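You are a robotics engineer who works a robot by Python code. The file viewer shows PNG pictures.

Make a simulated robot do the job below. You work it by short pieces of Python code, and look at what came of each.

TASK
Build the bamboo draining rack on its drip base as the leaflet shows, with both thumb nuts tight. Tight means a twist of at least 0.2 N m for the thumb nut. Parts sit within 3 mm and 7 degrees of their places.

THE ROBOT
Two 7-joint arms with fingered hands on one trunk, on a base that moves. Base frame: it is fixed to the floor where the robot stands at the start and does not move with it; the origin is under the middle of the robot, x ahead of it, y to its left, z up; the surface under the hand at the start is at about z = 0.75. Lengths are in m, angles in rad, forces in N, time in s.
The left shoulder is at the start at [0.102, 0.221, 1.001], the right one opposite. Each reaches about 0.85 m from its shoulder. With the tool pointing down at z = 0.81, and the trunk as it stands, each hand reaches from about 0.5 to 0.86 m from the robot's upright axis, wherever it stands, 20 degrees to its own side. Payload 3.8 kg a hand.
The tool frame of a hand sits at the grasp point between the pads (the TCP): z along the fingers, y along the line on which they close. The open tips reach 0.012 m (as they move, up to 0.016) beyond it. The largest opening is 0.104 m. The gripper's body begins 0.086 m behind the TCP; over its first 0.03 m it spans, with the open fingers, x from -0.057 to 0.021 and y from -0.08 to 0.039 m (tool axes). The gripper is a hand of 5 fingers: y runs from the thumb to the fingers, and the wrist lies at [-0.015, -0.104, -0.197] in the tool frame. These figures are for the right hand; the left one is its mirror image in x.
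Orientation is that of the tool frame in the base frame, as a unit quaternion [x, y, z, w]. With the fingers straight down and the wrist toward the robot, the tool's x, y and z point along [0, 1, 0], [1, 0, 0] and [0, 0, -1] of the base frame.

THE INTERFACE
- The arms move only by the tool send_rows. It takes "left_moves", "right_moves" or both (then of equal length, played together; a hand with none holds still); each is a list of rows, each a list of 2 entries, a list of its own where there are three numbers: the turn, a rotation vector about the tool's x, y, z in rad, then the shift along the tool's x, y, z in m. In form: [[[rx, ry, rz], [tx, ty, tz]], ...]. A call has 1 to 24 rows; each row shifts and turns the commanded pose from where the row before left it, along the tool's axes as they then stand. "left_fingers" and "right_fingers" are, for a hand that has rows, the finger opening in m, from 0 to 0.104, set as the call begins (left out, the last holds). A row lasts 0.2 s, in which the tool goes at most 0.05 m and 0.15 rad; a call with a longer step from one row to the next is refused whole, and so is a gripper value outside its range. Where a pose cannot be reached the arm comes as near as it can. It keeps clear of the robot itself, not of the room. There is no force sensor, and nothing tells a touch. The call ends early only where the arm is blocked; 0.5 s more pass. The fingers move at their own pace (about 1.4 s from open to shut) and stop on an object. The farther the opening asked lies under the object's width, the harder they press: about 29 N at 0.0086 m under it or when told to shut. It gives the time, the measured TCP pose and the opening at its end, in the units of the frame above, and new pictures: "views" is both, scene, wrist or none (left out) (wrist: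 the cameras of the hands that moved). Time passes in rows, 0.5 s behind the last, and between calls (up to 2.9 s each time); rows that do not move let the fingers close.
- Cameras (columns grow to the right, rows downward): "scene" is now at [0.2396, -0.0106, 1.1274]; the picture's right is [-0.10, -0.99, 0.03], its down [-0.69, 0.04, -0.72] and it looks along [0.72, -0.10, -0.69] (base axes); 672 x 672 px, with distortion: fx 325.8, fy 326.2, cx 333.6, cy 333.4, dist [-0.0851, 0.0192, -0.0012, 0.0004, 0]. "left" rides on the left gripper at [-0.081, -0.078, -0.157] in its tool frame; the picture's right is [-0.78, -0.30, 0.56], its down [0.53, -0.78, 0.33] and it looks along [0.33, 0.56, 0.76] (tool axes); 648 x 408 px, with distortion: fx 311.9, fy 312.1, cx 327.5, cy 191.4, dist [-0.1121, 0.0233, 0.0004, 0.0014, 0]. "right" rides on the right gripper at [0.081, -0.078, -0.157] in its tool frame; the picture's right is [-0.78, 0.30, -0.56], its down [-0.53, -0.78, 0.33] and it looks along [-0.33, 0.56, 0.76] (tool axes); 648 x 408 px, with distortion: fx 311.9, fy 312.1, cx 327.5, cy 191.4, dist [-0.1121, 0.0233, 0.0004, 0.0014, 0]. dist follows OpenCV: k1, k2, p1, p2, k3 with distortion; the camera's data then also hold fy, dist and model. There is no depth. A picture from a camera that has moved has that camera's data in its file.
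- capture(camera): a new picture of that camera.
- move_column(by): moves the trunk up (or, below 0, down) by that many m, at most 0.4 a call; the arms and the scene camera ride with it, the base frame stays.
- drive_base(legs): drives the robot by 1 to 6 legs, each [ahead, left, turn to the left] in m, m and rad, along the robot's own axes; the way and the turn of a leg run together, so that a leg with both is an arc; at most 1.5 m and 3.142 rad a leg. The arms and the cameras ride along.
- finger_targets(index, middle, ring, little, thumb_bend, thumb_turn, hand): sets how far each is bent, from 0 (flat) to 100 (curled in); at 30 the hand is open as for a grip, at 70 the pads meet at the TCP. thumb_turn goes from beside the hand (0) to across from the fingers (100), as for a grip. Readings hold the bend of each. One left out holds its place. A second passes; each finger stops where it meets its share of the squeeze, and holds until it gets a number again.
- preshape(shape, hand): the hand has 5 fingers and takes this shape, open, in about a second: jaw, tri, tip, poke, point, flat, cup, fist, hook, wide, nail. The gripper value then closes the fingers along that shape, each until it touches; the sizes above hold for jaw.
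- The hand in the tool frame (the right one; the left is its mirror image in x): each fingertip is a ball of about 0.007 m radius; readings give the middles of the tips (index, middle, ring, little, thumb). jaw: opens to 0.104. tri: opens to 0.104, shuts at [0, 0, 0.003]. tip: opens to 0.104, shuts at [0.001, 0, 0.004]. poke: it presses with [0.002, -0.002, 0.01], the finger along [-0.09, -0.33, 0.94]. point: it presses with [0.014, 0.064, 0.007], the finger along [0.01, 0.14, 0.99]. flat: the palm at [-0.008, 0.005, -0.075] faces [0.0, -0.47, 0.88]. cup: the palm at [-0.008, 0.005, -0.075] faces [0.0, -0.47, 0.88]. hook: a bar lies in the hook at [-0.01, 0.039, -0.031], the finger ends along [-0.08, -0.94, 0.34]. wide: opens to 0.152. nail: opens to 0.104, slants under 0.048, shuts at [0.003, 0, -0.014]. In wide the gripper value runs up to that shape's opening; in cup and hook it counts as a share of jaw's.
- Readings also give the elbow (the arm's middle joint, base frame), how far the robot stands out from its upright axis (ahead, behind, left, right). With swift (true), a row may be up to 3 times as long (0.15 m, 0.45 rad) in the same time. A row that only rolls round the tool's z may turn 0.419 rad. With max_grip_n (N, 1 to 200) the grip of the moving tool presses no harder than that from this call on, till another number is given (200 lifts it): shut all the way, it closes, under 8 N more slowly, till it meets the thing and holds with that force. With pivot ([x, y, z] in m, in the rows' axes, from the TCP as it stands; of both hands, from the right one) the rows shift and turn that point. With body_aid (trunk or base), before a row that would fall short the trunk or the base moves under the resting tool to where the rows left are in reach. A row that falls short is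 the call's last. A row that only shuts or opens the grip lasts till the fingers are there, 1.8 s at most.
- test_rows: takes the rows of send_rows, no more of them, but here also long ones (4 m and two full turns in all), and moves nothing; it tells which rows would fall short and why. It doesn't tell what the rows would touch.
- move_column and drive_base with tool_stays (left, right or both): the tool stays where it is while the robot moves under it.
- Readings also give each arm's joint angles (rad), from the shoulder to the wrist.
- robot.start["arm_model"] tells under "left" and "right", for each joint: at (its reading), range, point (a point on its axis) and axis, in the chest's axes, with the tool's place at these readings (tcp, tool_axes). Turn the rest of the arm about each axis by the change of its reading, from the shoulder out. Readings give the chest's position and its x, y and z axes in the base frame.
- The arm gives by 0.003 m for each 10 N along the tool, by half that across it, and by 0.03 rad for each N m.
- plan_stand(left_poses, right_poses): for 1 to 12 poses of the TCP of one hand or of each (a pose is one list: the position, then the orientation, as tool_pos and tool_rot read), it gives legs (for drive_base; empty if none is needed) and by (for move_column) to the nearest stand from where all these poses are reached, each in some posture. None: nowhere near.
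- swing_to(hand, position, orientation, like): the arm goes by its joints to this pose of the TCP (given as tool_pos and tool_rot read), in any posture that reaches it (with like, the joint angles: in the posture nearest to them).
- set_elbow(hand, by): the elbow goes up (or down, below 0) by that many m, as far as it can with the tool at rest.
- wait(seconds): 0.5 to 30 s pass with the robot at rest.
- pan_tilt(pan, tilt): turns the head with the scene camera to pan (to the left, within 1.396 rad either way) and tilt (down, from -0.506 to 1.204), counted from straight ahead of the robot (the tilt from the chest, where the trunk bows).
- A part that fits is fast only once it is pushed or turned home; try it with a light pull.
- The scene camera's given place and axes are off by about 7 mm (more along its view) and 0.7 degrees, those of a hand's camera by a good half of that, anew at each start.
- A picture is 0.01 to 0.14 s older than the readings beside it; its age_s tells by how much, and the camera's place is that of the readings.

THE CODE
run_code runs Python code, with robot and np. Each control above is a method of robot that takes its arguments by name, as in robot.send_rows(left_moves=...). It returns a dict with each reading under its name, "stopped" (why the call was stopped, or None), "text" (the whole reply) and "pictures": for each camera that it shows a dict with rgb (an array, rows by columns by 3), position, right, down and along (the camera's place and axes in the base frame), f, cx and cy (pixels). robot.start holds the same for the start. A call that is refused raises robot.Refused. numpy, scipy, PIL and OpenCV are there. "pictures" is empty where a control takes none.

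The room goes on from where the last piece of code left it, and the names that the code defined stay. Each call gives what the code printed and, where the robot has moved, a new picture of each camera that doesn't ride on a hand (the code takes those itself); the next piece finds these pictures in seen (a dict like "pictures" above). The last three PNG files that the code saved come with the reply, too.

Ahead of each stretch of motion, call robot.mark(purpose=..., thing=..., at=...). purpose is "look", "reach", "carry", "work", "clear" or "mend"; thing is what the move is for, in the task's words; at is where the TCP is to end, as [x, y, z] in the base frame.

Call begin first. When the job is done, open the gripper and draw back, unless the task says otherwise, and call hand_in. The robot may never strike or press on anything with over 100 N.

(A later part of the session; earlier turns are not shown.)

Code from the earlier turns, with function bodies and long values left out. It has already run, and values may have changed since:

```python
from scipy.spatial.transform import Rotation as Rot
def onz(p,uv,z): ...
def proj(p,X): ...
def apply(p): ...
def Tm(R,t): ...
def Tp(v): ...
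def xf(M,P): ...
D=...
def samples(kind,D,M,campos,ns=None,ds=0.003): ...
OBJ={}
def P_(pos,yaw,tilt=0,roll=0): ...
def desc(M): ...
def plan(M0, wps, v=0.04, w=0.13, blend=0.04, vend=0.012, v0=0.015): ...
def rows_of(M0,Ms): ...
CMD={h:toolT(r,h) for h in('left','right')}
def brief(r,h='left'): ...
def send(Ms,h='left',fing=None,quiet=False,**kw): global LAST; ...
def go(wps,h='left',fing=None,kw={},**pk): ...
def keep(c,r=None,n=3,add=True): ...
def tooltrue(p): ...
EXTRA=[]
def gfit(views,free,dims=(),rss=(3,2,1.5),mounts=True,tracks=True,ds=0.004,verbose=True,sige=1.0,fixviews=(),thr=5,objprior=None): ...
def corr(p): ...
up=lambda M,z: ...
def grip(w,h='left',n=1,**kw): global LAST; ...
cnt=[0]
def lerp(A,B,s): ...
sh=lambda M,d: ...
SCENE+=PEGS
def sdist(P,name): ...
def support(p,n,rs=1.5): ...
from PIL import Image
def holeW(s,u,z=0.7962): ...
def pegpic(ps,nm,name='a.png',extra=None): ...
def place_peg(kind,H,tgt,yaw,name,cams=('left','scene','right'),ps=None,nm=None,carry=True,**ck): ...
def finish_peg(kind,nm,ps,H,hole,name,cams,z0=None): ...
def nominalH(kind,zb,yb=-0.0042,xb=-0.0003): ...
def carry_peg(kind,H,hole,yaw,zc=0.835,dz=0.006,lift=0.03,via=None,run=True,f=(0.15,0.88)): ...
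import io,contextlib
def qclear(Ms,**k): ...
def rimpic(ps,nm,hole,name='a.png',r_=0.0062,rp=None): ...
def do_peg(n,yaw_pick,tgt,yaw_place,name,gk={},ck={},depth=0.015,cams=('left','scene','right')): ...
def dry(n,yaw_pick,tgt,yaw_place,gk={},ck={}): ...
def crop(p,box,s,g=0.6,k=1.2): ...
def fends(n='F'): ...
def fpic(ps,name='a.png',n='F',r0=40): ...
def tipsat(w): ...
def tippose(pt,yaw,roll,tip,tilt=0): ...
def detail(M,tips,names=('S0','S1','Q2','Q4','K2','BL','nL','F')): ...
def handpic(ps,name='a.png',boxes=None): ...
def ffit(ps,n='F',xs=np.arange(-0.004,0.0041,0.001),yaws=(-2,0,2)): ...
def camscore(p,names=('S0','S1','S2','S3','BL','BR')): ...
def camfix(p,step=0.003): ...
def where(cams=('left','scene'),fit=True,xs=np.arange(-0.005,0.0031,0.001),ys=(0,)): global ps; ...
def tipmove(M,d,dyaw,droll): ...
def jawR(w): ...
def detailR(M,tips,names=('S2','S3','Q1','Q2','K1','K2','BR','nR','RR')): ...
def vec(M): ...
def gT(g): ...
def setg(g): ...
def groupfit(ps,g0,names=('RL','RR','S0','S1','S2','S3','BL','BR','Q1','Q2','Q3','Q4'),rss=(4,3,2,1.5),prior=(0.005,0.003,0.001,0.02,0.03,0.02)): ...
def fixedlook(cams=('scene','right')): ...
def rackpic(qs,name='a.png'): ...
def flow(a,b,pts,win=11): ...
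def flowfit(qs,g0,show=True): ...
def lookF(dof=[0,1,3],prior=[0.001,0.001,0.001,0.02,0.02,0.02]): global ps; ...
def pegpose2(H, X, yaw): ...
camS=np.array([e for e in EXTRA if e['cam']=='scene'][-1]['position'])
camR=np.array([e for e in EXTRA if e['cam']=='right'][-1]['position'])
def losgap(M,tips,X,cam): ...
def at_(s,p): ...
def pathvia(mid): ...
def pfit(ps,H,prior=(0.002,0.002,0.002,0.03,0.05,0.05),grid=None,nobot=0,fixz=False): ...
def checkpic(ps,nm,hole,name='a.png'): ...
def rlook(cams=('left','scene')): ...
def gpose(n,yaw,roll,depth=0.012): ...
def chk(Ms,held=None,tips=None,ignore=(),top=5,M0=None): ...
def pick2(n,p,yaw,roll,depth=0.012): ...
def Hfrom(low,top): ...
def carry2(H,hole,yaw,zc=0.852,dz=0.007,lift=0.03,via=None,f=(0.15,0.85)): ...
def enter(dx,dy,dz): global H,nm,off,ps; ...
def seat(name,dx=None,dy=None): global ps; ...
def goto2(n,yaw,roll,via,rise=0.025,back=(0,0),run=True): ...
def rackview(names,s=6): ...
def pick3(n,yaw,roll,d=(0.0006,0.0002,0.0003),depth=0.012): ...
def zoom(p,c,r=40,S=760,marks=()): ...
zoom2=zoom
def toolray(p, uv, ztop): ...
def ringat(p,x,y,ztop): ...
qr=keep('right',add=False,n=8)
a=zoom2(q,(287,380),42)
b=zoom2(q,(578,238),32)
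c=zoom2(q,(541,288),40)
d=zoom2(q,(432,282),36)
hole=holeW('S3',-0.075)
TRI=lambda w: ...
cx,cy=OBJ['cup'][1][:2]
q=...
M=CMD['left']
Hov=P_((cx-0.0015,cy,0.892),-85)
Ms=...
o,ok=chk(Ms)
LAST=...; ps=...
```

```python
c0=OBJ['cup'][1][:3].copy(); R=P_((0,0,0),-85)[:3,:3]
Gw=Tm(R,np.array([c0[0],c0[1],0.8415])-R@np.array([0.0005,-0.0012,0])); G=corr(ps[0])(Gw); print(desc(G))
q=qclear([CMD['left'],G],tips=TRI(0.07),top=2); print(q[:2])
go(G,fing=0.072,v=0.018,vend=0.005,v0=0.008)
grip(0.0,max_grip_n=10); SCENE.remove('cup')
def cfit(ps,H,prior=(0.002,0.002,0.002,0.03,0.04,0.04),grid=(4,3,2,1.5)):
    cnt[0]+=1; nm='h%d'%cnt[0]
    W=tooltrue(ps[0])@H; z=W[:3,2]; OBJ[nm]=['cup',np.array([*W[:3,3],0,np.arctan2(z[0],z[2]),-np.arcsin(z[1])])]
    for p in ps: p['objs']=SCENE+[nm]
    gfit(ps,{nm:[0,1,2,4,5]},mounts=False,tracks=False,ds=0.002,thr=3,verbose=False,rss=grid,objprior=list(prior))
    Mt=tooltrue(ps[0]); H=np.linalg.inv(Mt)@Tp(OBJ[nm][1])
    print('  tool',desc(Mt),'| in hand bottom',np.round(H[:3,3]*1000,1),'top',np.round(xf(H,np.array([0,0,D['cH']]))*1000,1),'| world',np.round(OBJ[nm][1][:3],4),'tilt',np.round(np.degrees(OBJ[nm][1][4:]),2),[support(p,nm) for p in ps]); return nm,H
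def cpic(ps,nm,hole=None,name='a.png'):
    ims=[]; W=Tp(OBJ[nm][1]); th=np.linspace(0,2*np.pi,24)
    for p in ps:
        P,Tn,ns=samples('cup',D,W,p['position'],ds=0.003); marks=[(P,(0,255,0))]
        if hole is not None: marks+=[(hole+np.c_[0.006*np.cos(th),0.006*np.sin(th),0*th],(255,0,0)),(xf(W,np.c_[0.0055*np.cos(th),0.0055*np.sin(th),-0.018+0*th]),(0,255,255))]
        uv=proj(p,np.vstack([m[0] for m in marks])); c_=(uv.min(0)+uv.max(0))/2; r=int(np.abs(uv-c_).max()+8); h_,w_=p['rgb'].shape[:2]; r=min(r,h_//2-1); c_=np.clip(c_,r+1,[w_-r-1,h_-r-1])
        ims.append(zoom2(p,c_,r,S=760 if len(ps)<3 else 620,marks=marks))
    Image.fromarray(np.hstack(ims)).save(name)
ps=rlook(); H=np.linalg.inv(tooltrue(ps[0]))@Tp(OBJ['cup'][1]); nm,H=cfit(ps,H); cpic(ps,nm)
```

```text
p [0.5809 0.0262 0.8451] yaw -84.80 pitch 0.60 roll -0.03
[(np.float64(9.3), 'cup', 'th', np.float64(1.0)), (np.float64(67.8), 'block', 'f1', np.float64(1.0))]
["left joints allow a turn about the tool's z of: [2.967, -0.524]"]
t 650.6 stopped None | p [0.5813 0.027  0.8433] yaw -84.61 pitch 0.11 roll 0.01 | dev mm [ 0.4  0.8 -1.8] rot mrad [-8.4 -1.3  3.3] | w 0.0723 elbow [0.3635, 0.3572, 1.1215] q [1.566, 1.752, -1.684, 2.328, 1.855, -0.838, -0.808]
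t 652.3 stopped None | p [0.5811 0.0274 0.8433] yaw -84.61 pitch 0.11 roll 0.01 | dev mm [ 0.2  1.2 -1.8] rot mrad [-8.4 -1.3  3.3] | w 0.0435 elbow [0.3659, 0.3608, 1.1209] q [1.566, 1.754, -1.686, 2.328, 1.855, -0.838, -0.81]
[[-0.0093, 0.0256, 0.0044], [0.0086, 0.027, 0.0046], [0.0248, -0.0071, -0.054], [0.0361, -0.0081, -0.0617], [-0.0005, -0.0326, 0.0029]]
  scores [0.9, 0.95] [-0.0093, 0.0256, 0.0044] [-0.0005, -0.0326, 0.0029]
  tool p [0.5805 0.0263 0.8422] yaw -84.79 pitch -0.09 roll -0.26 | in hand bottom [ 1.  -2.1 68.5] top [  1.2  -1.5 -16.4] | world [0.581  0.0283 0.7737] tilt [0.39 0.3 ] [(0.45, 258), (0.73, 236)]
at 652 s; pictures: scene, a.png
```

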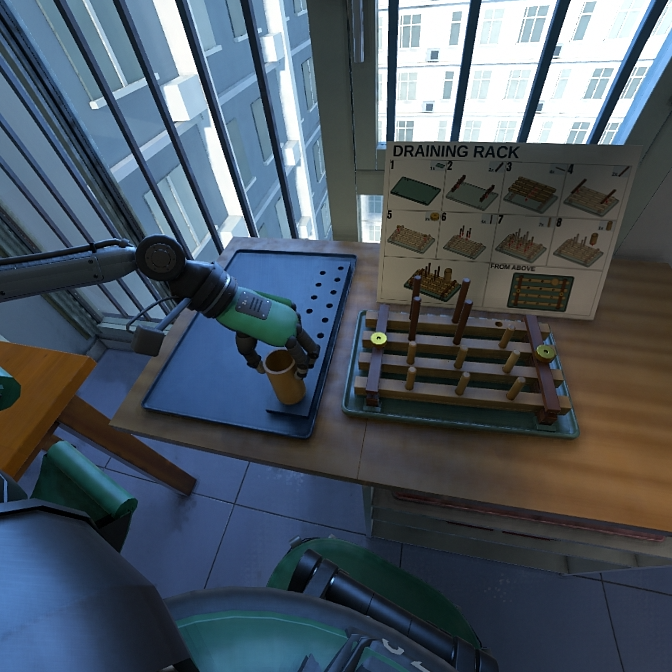

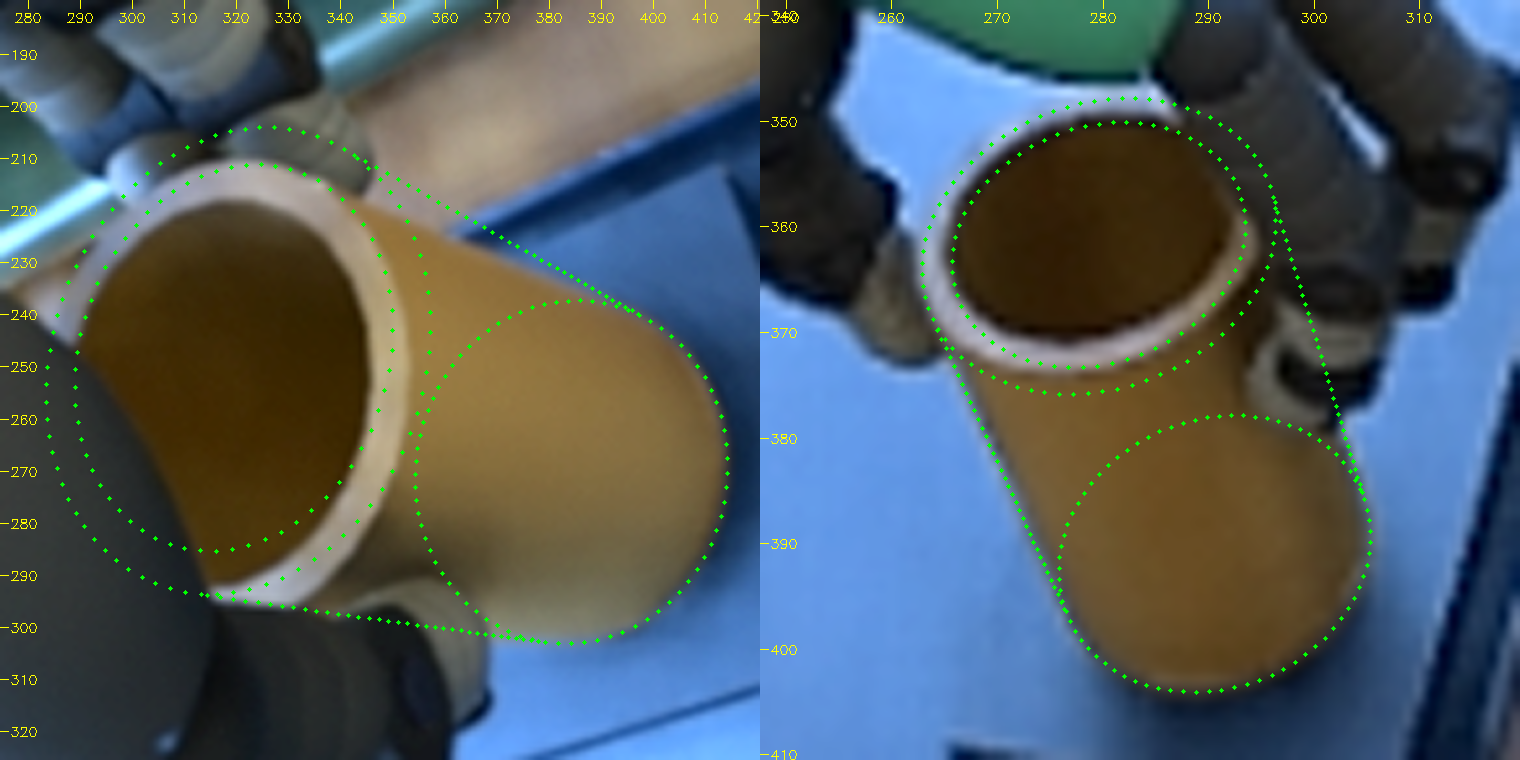

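```python
def cbest(ps,H,tilts=((0,0),(3,0),(0,-3),(3,-3),(-3,0),(0,3),(-3,3),(3,3),(-3,-3)),about=0.0):
    res=[]; W0=tooltrue(ps[0])@H; Mi=np.linalg.inv(tooltrue(ps[0])); ds=[p['d'].copy() for p in ps]; piv=xf(W0,np.array([0,0,about]))
    for a,b in tilts:
        for p,d in zip(ps,ds): p['d']=d.copy(); apply(p)
        dR=Rot.from_rotvec(np.radians([b,a,0])).as_matrix(); W=Tm(dR@W0[:3,:3],piv+dR@(W0[:3,3]-piv))
        with contextlib.redirect_stdout(io.StringIO()): n_,H_=cfit(ps,Mi@W,grid=(3,2,1.5))
        res.append((sum(support(p,n_)[0] for p in ps),n_,H_,[p['d'].copy() for p in ps]))
    res.sort(key=lambda r:-r[0]); _,n_,H_,d_=res[0]
    for p,d in zip(ps,d_): p['d']=d.copy(); apply(p)
    return cfit(ps,H_,grid=(2,1.5))
nm,H=cbest(ps,H); cpic(ps,nm)
```

```text
tool p [0.5804 0.0263 0.8422] yaw -84.77 pitch -0.09 roll -0.24 | in hand bottom [ 1.  -1.8 69.3] top [  4.9  -3.8 -15.4] | world [0.5809 0.0281 0.7729] tilt [ 2.76 -1.68] [(0.89, 256), (0.98, 226)]
at 652 s; pictures: a.png
```

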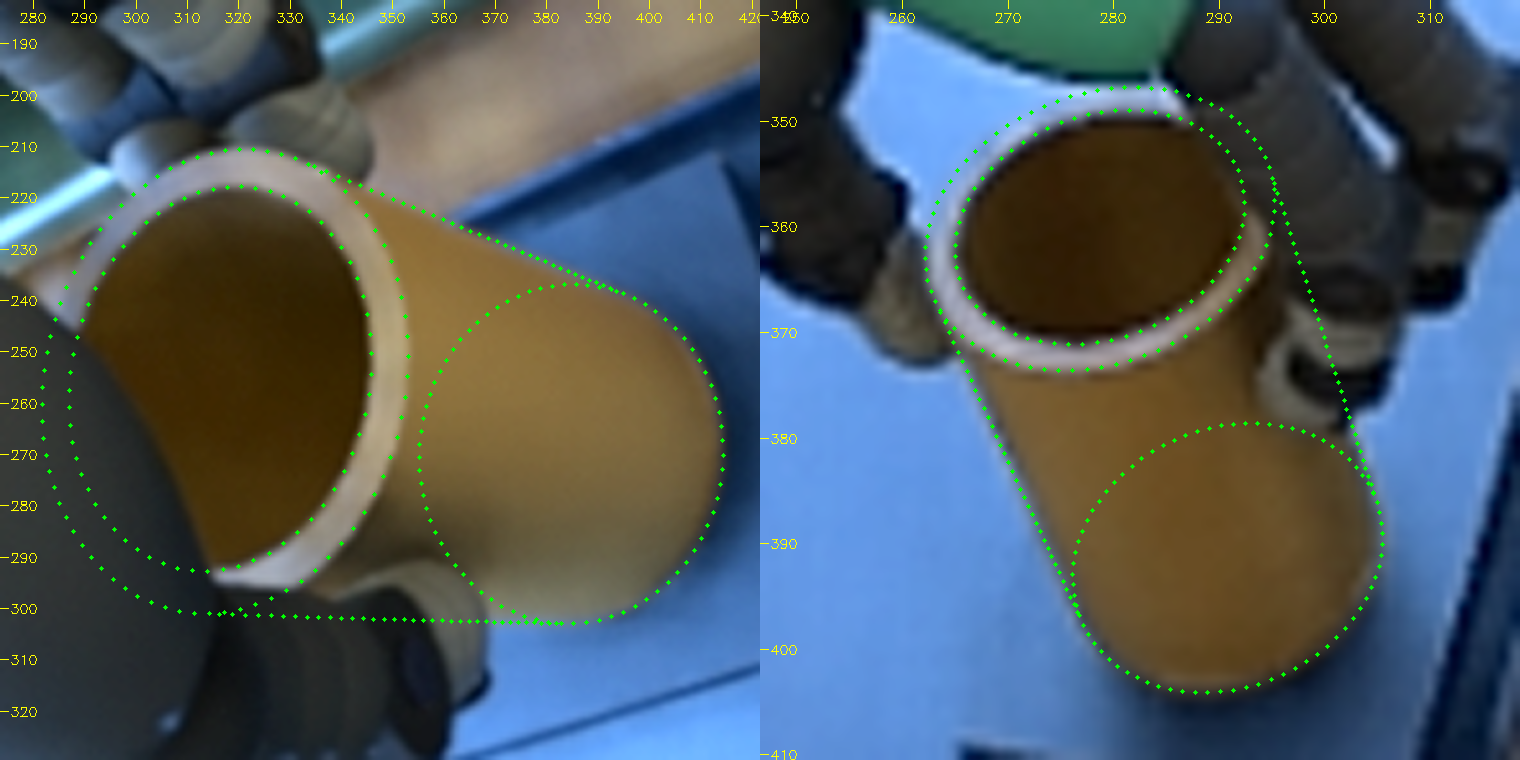

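```python
M=CMD['left'].copy(); T_=pegpose2(H,hole+[0,0,0.018+0.085],-60); print(desc(T_))
b=lerp(M,T_,0.12); b[2,3]=0.935; c_=lerp(M,T_,0.45); c_[2,3]=0.995; d_=lerp(M,T_,0.88); d_[2,3]=0.995
Ms=plan(M,[up(M,0.035),b,c_,d_,T_],v=0.036,w=0.12,blend=0.02,vend=0.008,v0=0.006)
o,ok=chk(Ms[2:],held=('cup',H),top=6,M0=Ms[1])
tip=np.array([xf(m@H,np.array([0,0,-0.02])) for m in Ms]); print({n:round(float(sdist(tip,n).min())*1000-5.5,1) for n in ['Q1','Q2','Q3','Q4','nL','K5','K3']})
if ok:
    robot.mark(purpose='carry',thing='cup',at=[float(hole[0]),float(hole[1]),0.869])
    send(Ms); print(LAST['left_fingertips'])
    ps=rlook(('left','scene','right')); nm,H=cbest(ps,H,about=0.065); cpic(ps,nm)
```

```text
p [ 0.7466 -0.315   0.9683] yaw -60.00 pitch 1.33 roll 2.66
  clearance mm [(32.4, 'Q1', 'held', 0.83), (34.4, 'Q4', 'held', 0.55), (34.5, 'Q2', 'held', 0.76), (41.7, 'block', 'held', 0.0), (48.5, 'Q3', 'held', 0.6), (60.5, 'K1', 'held', 1.0)]
  14 rows; every row is in reach
{'Q1': 25.9, 'Q2': 13.7, 'Q3': 55.8, 'Q4': 18.0, 'nL': 67.7, 'K5': 60.2, 'K3': 81.0}
["left joints allow a turn about the tool's z of: [1.222, -2.094]"]
t 656.1 stopped None | p [ 0.7482 -0.3144  0.9677] yaw -60.19 pitch 0.94 roll 2.27 | dev mm [ 1.6  0.6 -0.6] rot mrad [-9.3  2.6 -3.1] | w 0.0393 elbow [0.5923, 0.087, 1.1501] q [1.848, 0.44, -1.581, 1.463, 1.438, -1.025, 0.316]
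[[-0.0087, 0.023, 0.0037], [0.0082, 0.0257, 0.0038], [0.0244, -0.0039, -0.0651], [0.0368, -0.0039, -0.0697], [0.0006, -0.0309, 0.0029]]
  scores [0.89, 0.95, 0.93] [-0.0087, 0.023, 0.0037] [0.0006, -0.0309, 0.0029]
  tool p [ 0.746  -0.315   0.9673] yaw -60.17 pitch 0.86 roll 2.37 | in hand bottom [ 1.9 -2.7 68.8] top [  5.4  -3.  -16. ] | world [ 0.7483 -0.3093  0.8986] tilt [0.3  0.57] [(0.81, 246), (0.98, 222), (0.99, 194)]
at 656 s; pictures: scene, a.png
```

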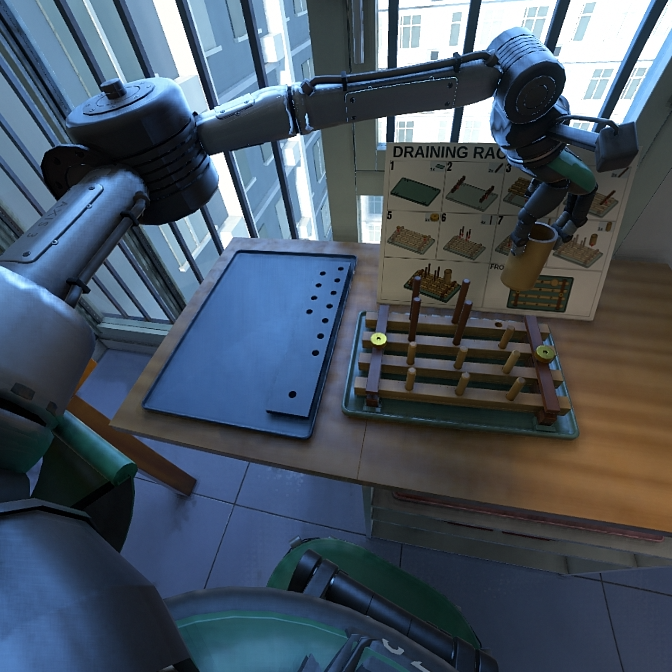

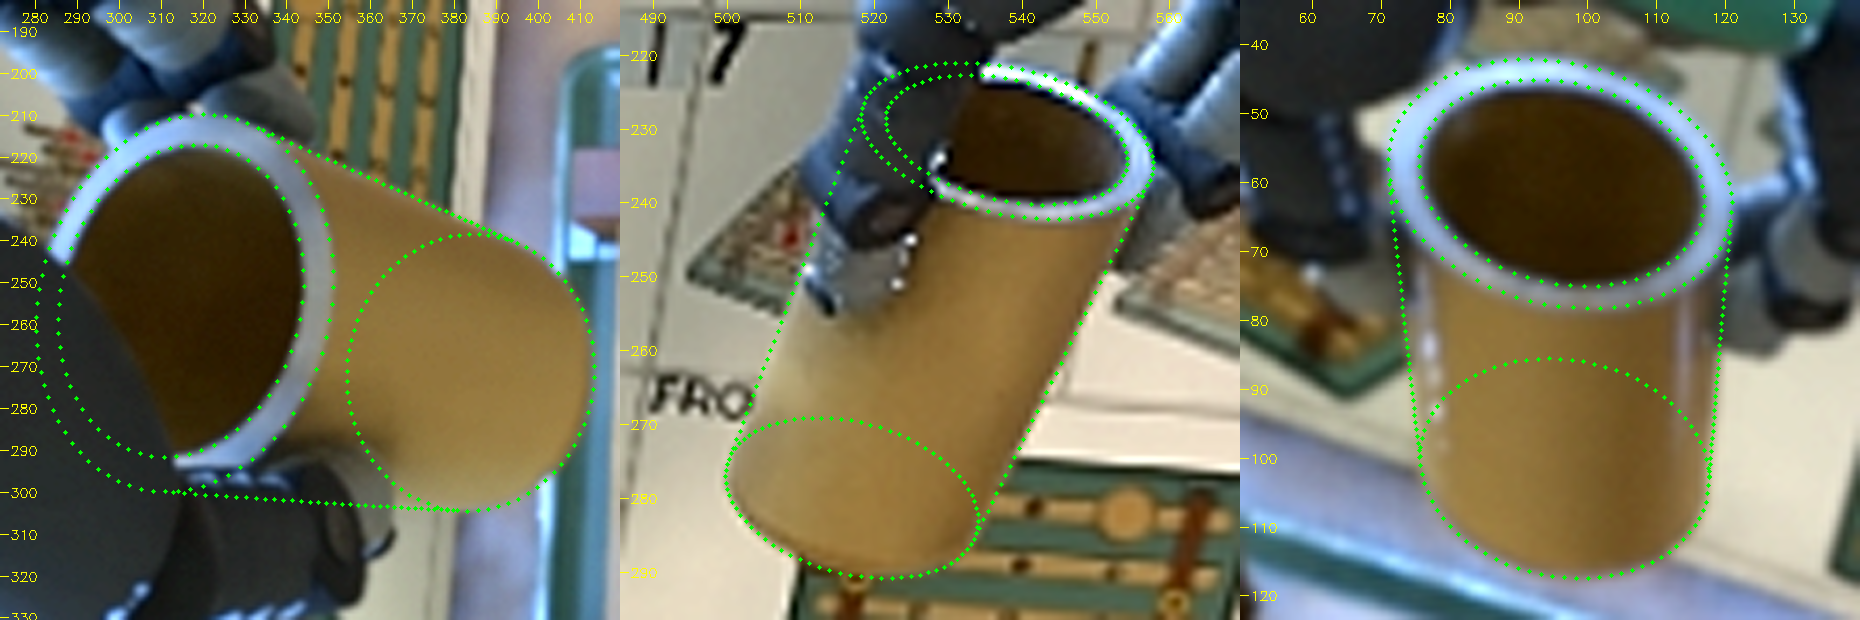

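```python
th=np.linspace(0,2*np.pi,24); ring=lambda c,r:np.array(c)+np.c_[r*np.cos(th),r*np.sin(th),0*th]
ims=[]
for p in ps:
    uv=proj(p,hole[None])[0]; print(p['cam'],uv); ims.append(zoom2(p,uv,12,S=500,marks=[(ring(hole,0.006),(255,0,0))]))
p=ps[1]; W=Tp(OBJ[nm][1])
im2=[zoom2(p,(292,394),12,S=500,marks=[(ring([0.5804,0.0274,0.767],0.006),(255,0,0))]),zoom2(p,(315,353),12,S=500),zoom2(p,(515,286),16,S=500,marks=[(xf(W,ring([0,0,-0.018],0.0055)),(0,255,255))])]
Image.fromarray(np.vstack([np.hstack(ims),np.hstack(im2)])).save('a.png')
```

```text
left [426.7614 279.8776]
scene [497.9359 323.8916]
right [ 99.3058 136.7586]
at 656 s; pictures: a.png
```

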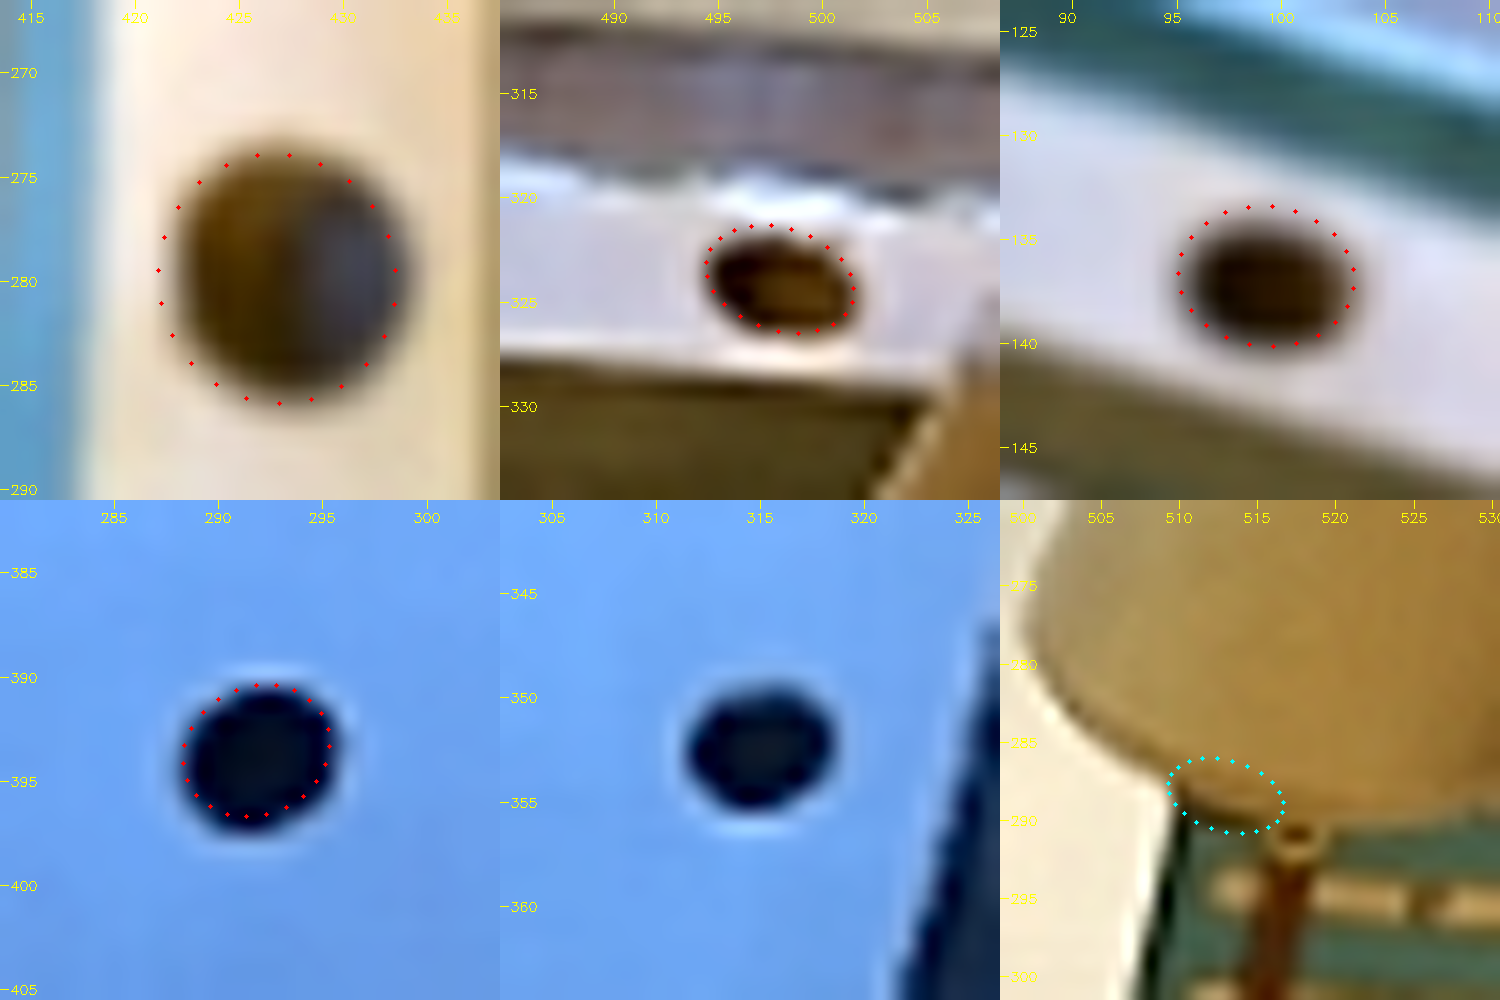

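```python
hole=holeW('S3',-0.075)+[-0.0006,0,0]
def spig(nm):
    W=Tp(OBJ[nm][1]); t=xf(W,np.array([0,0,-0.0177])); off=t-hole; print('   spigot tip - hole mm',np.round(off*1000,2),'body bottom over slat',round((W[2,3]-hole[2])*1000,1)); return off
off=spig(nm)
C=sh(CMD['left'],[-off[0],-off[1],-off[2]+0.0045]); Ms=plan(CMD['left'],[C],v=0.022,vend=0.004,v0=0.008); o,ok=chk(Ms,held=('cup',H),top=5)
if ok:
    send(Ms); ps=rlook(('left','scene','right')); nm,H=cfit(ps,H,grid=(3,2,1.5)); off=spig(nm); cpic(ps,nm,hole)
```

```text
spigot tip - hole mm [ 0.35  0.75 84.73] body bottom over slat 102.4
  clearance mm [(18.4, 'K1', 'held', 1.0), (23.1, 'S3', 'held', 1.0), (25.1, 'BR', 'held', 1.0), (27.3, 'S2', 'held', 1.0), (37.2, 'RR', 'held', 1.0)]
  6 rows; every row is in reach
["left joints allow a turn about the tool's z of: [1.222, -2.094]"]
t 657.9 stopped None | p [ 0.7478 -0.3158  0.8877] yaw -60.07 pitch 0.99 roll 2.52 | dev mm [ 1.6 -0.  -0.4] rot mrad [-6.4 -0.8 -1.2] | w 0.0391 elbow [0.5953, 0.0864, 1.1178] q [1.726, 0.436, -1.653, 1.464, 1.318, -0.894, 0.36]
  scores [0.8, 0.94, 0.88] [-0.0087, 0.023, 0.0037] [0.0004, -0.0318, 0.0026]
  tool p [ 0.7452 -0.3162  0.8878] yaw -60.18 pitch 0.72 roll 2.43 | in hand bottom [ 1.7 -2.5 69.1] top [  5.2  -3.  -15.7] | world [ 0.7476 -0.311   0.8189] tilt [0.12 0.35] [(0.84, 246), (0.95, 211), (0.97, 188)]
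   spigot tip - hole mm [-0.37 -0.96  4.98] body bottom over slat 22.7
at 658 s; pictures: scene, a.png
```

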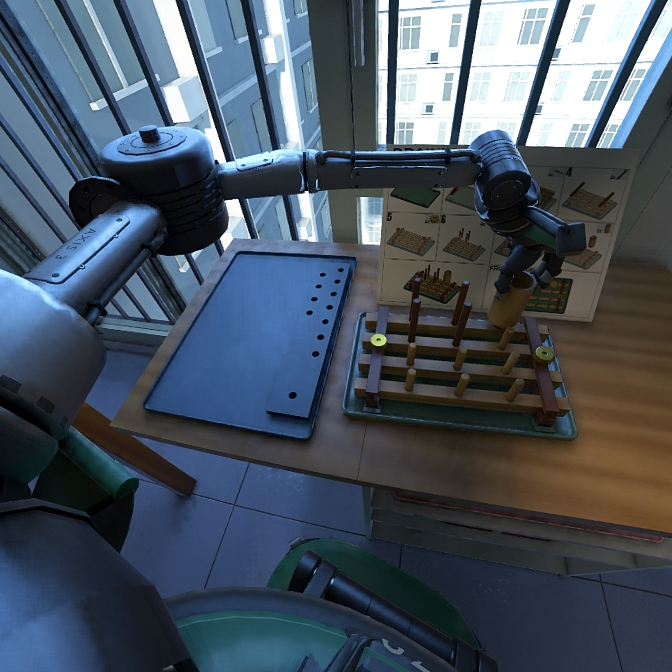

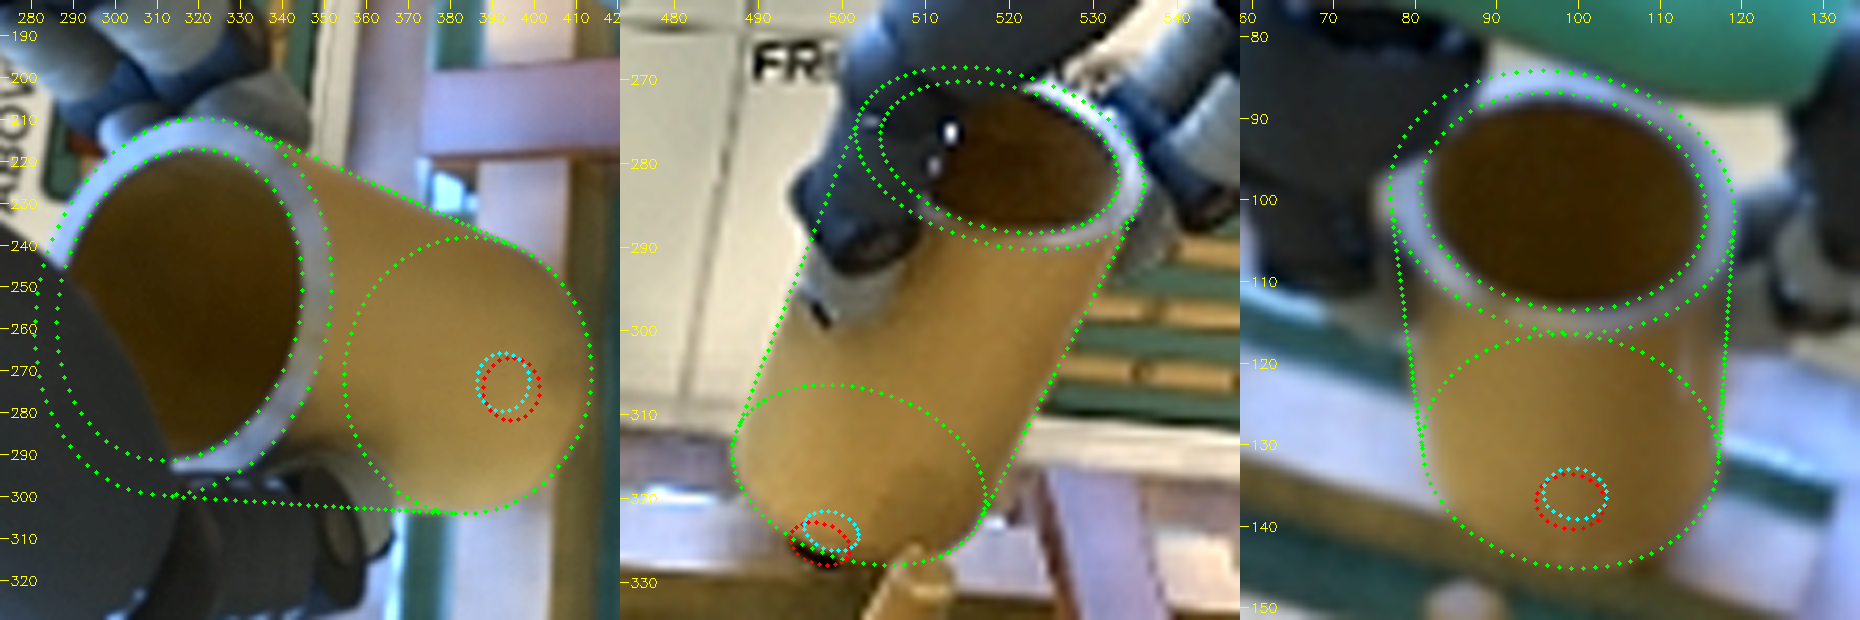

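```python
C1=sh(CMD['left'],[0.0003,0.0009,-0.003]); C2=up(C1,-0.008)
send([C1]+[lerp(C1,C2,(i+1)/3) for i in range(3)]); print(LAST['left_fingertips'])
ps=rlook(('left','scene','right')); nm,H=cfit(ps,H,grid=(3,2,1.5)); off=spig(nm); cpic(ps,nm,hole)
```

```text
["left joints allow a turn about the tool's z of: [1.222, -2.094]"]
t 659.0 stopped None | p [ 0.7486 -0.3131  0.8787] yaw -60.07 pitch 0.99 roll 2.52 | dev mm [2.1 1.8 1.6] rot mrad [-6.4 -0.8 -1.2] | w 0.0391 elbow [0.5939, 0.0859, 1.1124] q [1.709, 0.438, -1.658, 1.463, 1.302, -0.878, 0.361]
[[-0.0087, 0.023, 0.0037], [0.0082, 0.0257, 0.0038], [0.0247, -0.0042, -0.0655], [0.0368, -0.0039, -0.0697], [0.0004, -0.0318, 0.0026]]
  scores [0.79, 0.92, 0.86] [-0.0087, 0.023, 0.0037] [0.0004, -0.0318, 0.0026]
  tool p [ 0.746  -0.3146  0.8776] yaw -60.15 pitch 0.69 roll 2.45 | in hand bottom [ 0.9 -2.3 69.4] top [  5.5  -3.  -15.4] | world [ 0.7478 -0.31    0.8083] tilt [ 0.7  -0.13] [(0.87, 246), (0.96, 197), (0.96, 188)]
   spigot tip - hole mm [-0.32 -0.12 -5.57] body bottom over slat 12.1
at 659 s; pictures: scene, a.png
```

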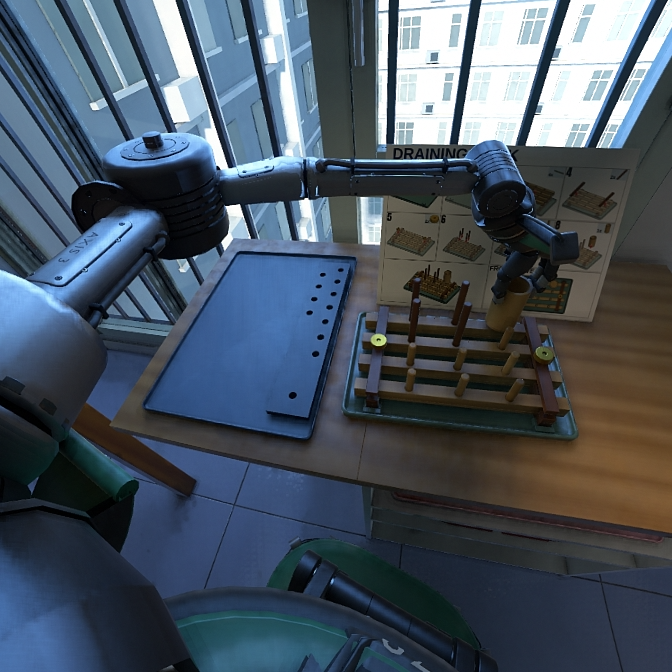

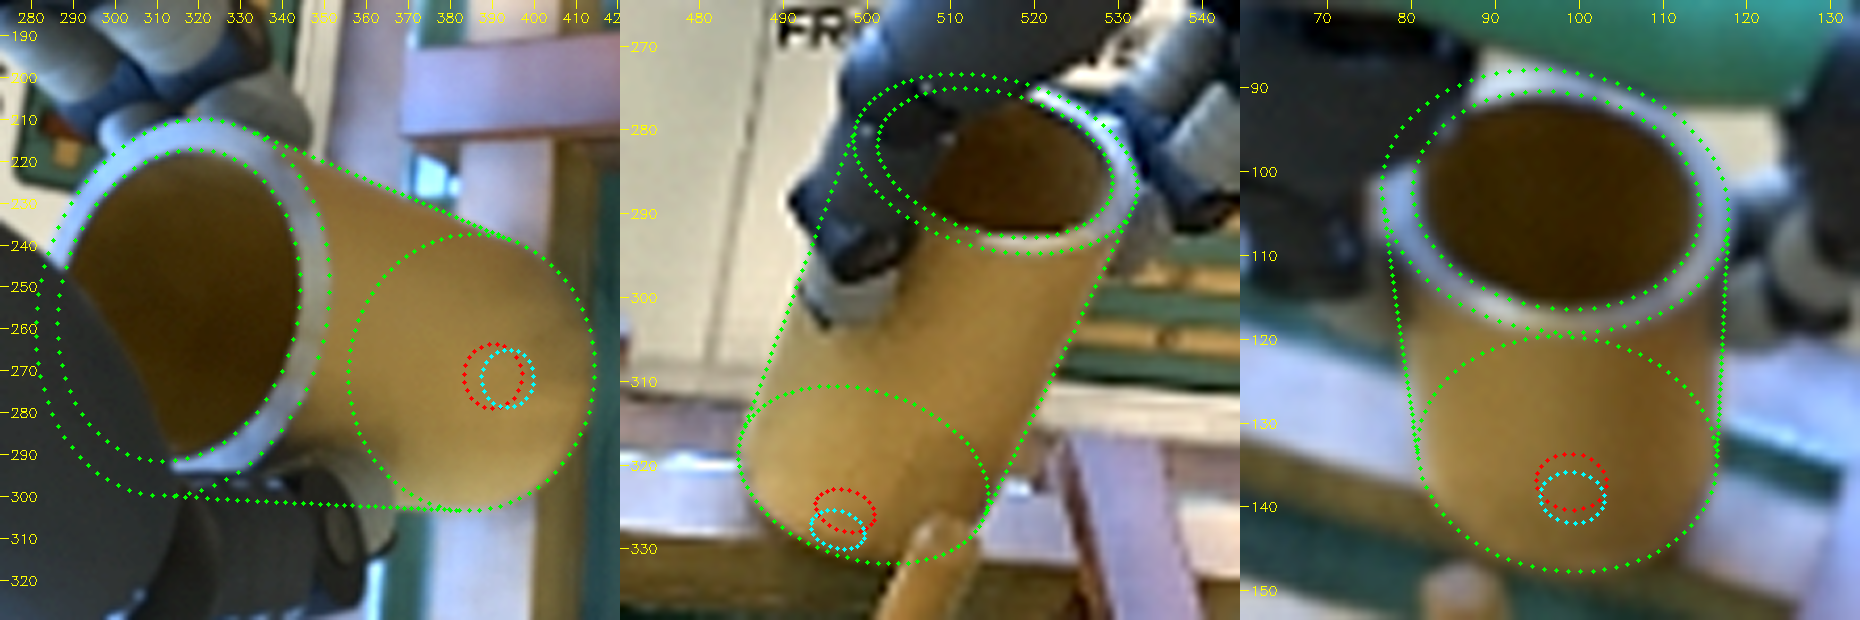

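```python
go(sh(CMD['left'],[-0.0006,-0.0002,-0.0102]),v=0.004,vend=0.002,v0=0.003); print(LAST['left_fingertips'])
ps=rlook(('left','scene','right')); nm,H=cfit(ps,H,grid=(3,2,1.5)); off=spig(nm); cpic(ps,nm,hole)
```

```text
["left joints allow a turn about the tool's z of: [1.222, -2.094]"]
t 660.0 stopped None | p [ 0.7461 -0.3149  0.87  ] yaw -60.07 pitch 0.88 roll 2.49 | dev mm [0.2 0.2 3.1] rot mrad [-8.3 -1.3 -1.2] | w 0.0397 elbow [0.5943, 0.0873, 1.1057] q [1.693, 0.436, -1.663, 1.463, 1.283, -0.866, 0.37]
[[-0.0087, 0.023, 0.0037], [0.0088, 0.0241, 0.0042], [0.0247, -0.0042, -0.0655], [0.0368, -0.0039, -0.0697], [-0.0006, -0.0314, 0.0031]]
  scores [0.79, 0.92, 0.86] [-0.0087, 0.023, 0.0037] [-0.0006, -0.0314, 0.0031]
  tool p [ 0.7442 -0.3152  0.8696] yaw -60.20 pitch 0.53 roll 2.51 | in hand bottom [ 2.2 -2.2 68.9] top [  4.8  -3.4 -15.9] | world [ 0.7473 -0.3102  0.8009] tilt [-0.79  0.14] [(0.87, 237), (0.97, 188), (0.93, 169)]
   spigot tip - hole mm [ -0.31  -0.2  -12.97] body bottom over slat 4.7
at 660 s; pictures: scene, a.png
```

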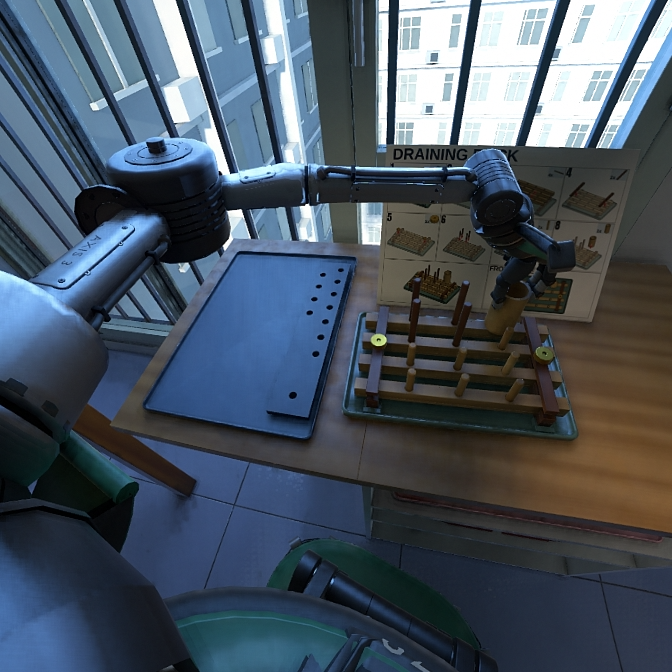

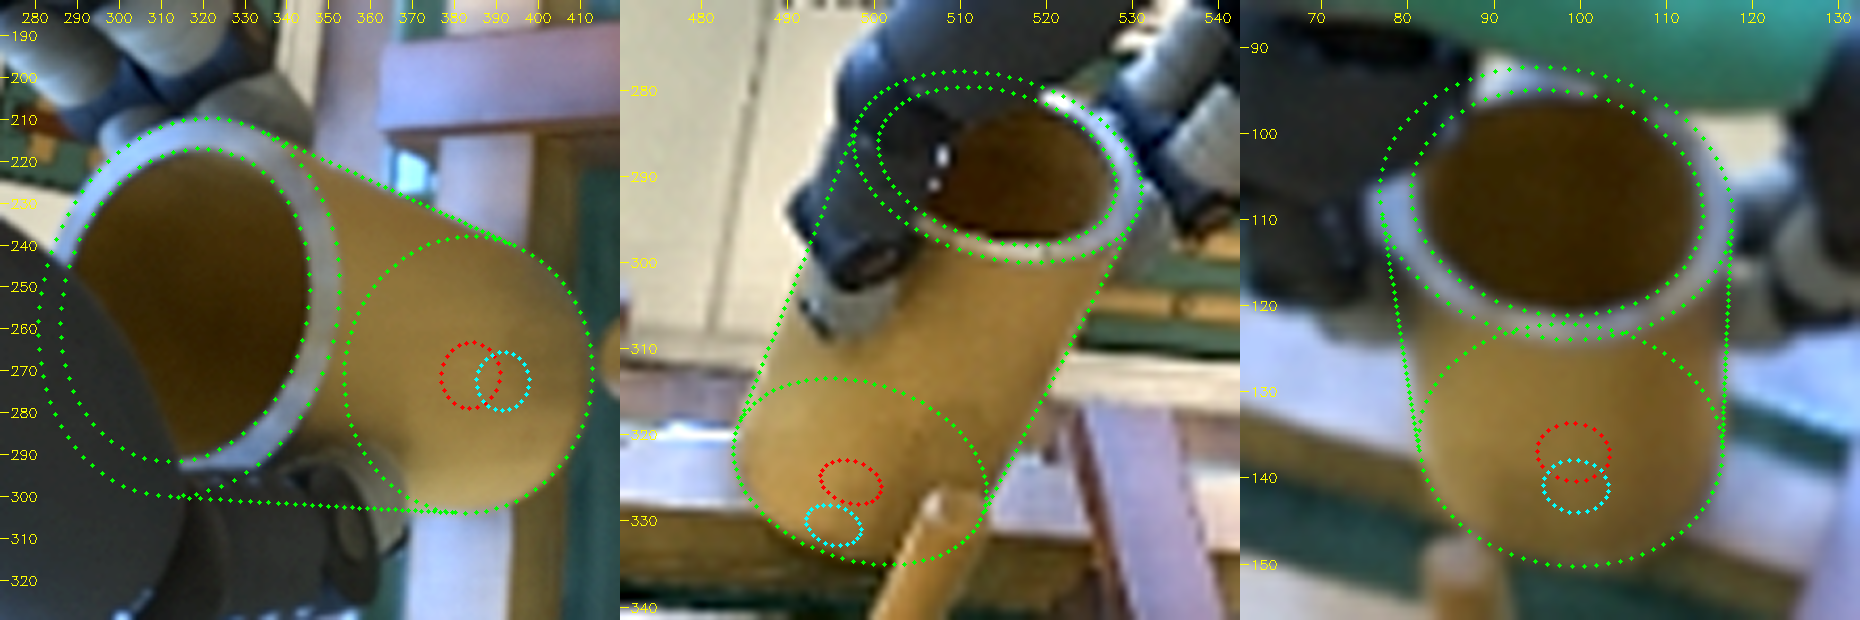

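```python
robot.mark(purpose='work',thing='cup',at=[float(v) for v in up(CMD['left'],-0.003)[:3,3]])
C=sh(CMD['left'],[0.0005,0,-0.003]); send([lerp(CMD['left'],C,0.5),C]); print(LAST['left_fingertips'])
ps=rlook(('left','scene','right')); nm,H=cfit(ps,H,grid=(3,2,1.5)); off=spig(nm); cpic(ps,nm,hole)
```

```text
["left joints allow a turn about the tool's z of: [1.222, -2.094]"]
t 660.8 stopped None | p [ 0.7476 -0.3162  0.8674] yaw -60.07 pitch 0.85 roll 2.60 | dev mm [ 1.2 -1.1  3.5] rot mrad [-7.8 -3.2 -1.3] | w 0.0397 elbow [0.592, 0.0839, 1.1105] q [1.707, 0.429, -1.688, 1.456, 1.295, -0.85, 0.375]
[[-0.0087, 0.023, 0.0037], [0.0088, 0.0241, 0.0042], [0.0247, -0.0042, -0.0655], [0.0368, -0.0039, -0.0697], [-0.0006, -0.0314, 0.0031]]
  scores [0.8, 0.92, 0.85] [-0.0087, 0.023, 0.0037] [-0.0006, -0.0314, 0.0031]
  tool p [ 0.7444 -0.3165  0.8678] yaw -60.19 pitch 0.54 roll 2.57 | in hand bottom [ 2.8 -3.1 67.1] top [  5.7  -3.4 -17.7] | world [ 0.7476 -0.3104  0.8009] tilt [-0.35  0.59] [(0.86, 235), (0.95, 186), (0.96, 169)]
   spigot tip - hole mm [ -0.21  -0.28 -13.03] body bottom over slat 4.7
at 661 s; pictures: scene, a.png
```

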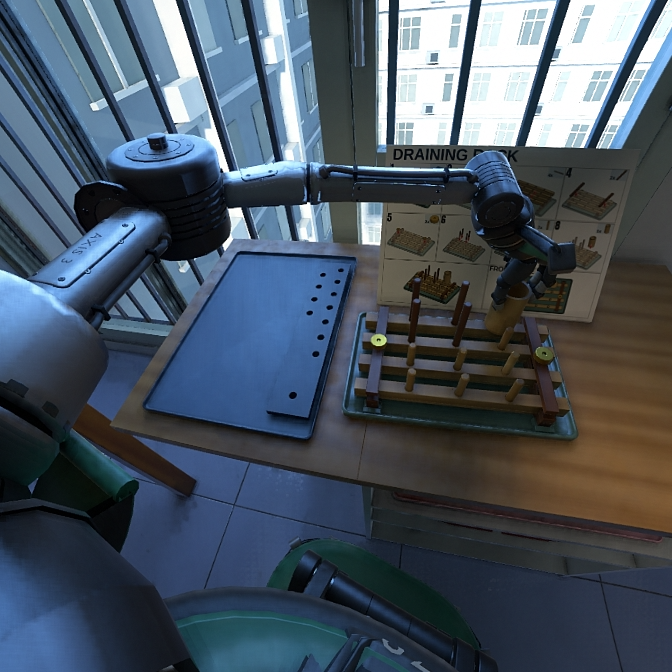

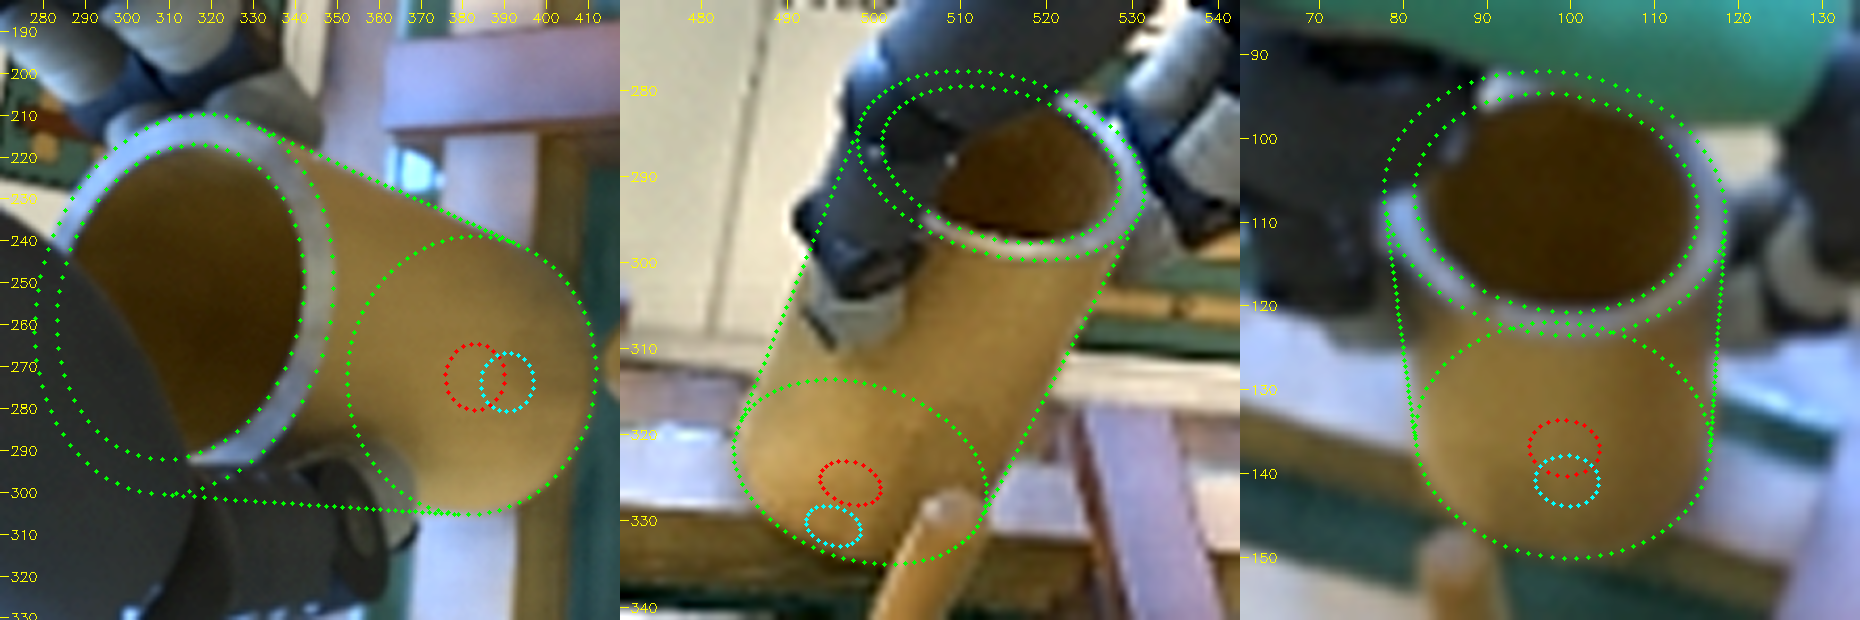

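```python
cand=[p for p in EXTRA if p['cam']=='left' and abs(p['position'][2]-1.125)<0.03 and p['position'][1]<-0.25][-1]; p=cand; print(p['position'])
hr=np.ravel(onz(p,np.array([427.45,279.8]),0.7962)); print(hr)
ims=[]
for dep in (0.011,0.013,0.016):
    ims.append(zoom2(p,(428,280),10,S=500,marks=[(ring(hr,0.006),(255,0,0)),(ring(hr-[0,0,dep],0.006),(0,255,0))])); print(dep,proj(p,np.array([hr,hr-[0,0,dep]])).round(2).tolist())
Image.fromarray(np.hstack(ims)).save('a.png')
np.set_printoptions(linewidth=200)
print(p['rgb'][278:282,419:437].astype(float).mean(0).round(0).T)
print({k:round(float(D[k]),4) for k in D if k[0] in 'sP'})
```

```text
[ 0.6383 -0.2945  1.1185]
[ 0.7478 -0.31    0.7962]
0.011 [[427.45, 279.8], [430.89, 280.57]]
0.013 [[427.45, 279.8], [431.5, 280.7]]
0.016 [[427.45, 279.8], [432.4, 280.9]]
[[80. 85. 80. 55. 30. 26. 27. 25. 22. 22. 24. 24. 24. 28. 46. 69. 79. 78.]
 [79. 82. 74. 48. 23. 18. 19. 18. 16. 18. 22. 24. 24. 27. 42. 64. 71. 70.]
 [78. 77. 69. 40. 12.  6.  6.  6.  8. 14. 22. 26. 28. 28. 39. 54. 58. 54.]]
{'stR': 0.0023, 'stH': 0.056, 'sL': 0.32, 'sW': 0.02, 'sH': 0.024, 'sC': 0.13, 'sN': 0.0198, 'sD': 0.006, 'PL': 0.11, 'PS': 0.0615}
at 661 s; pictures: a.png
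```

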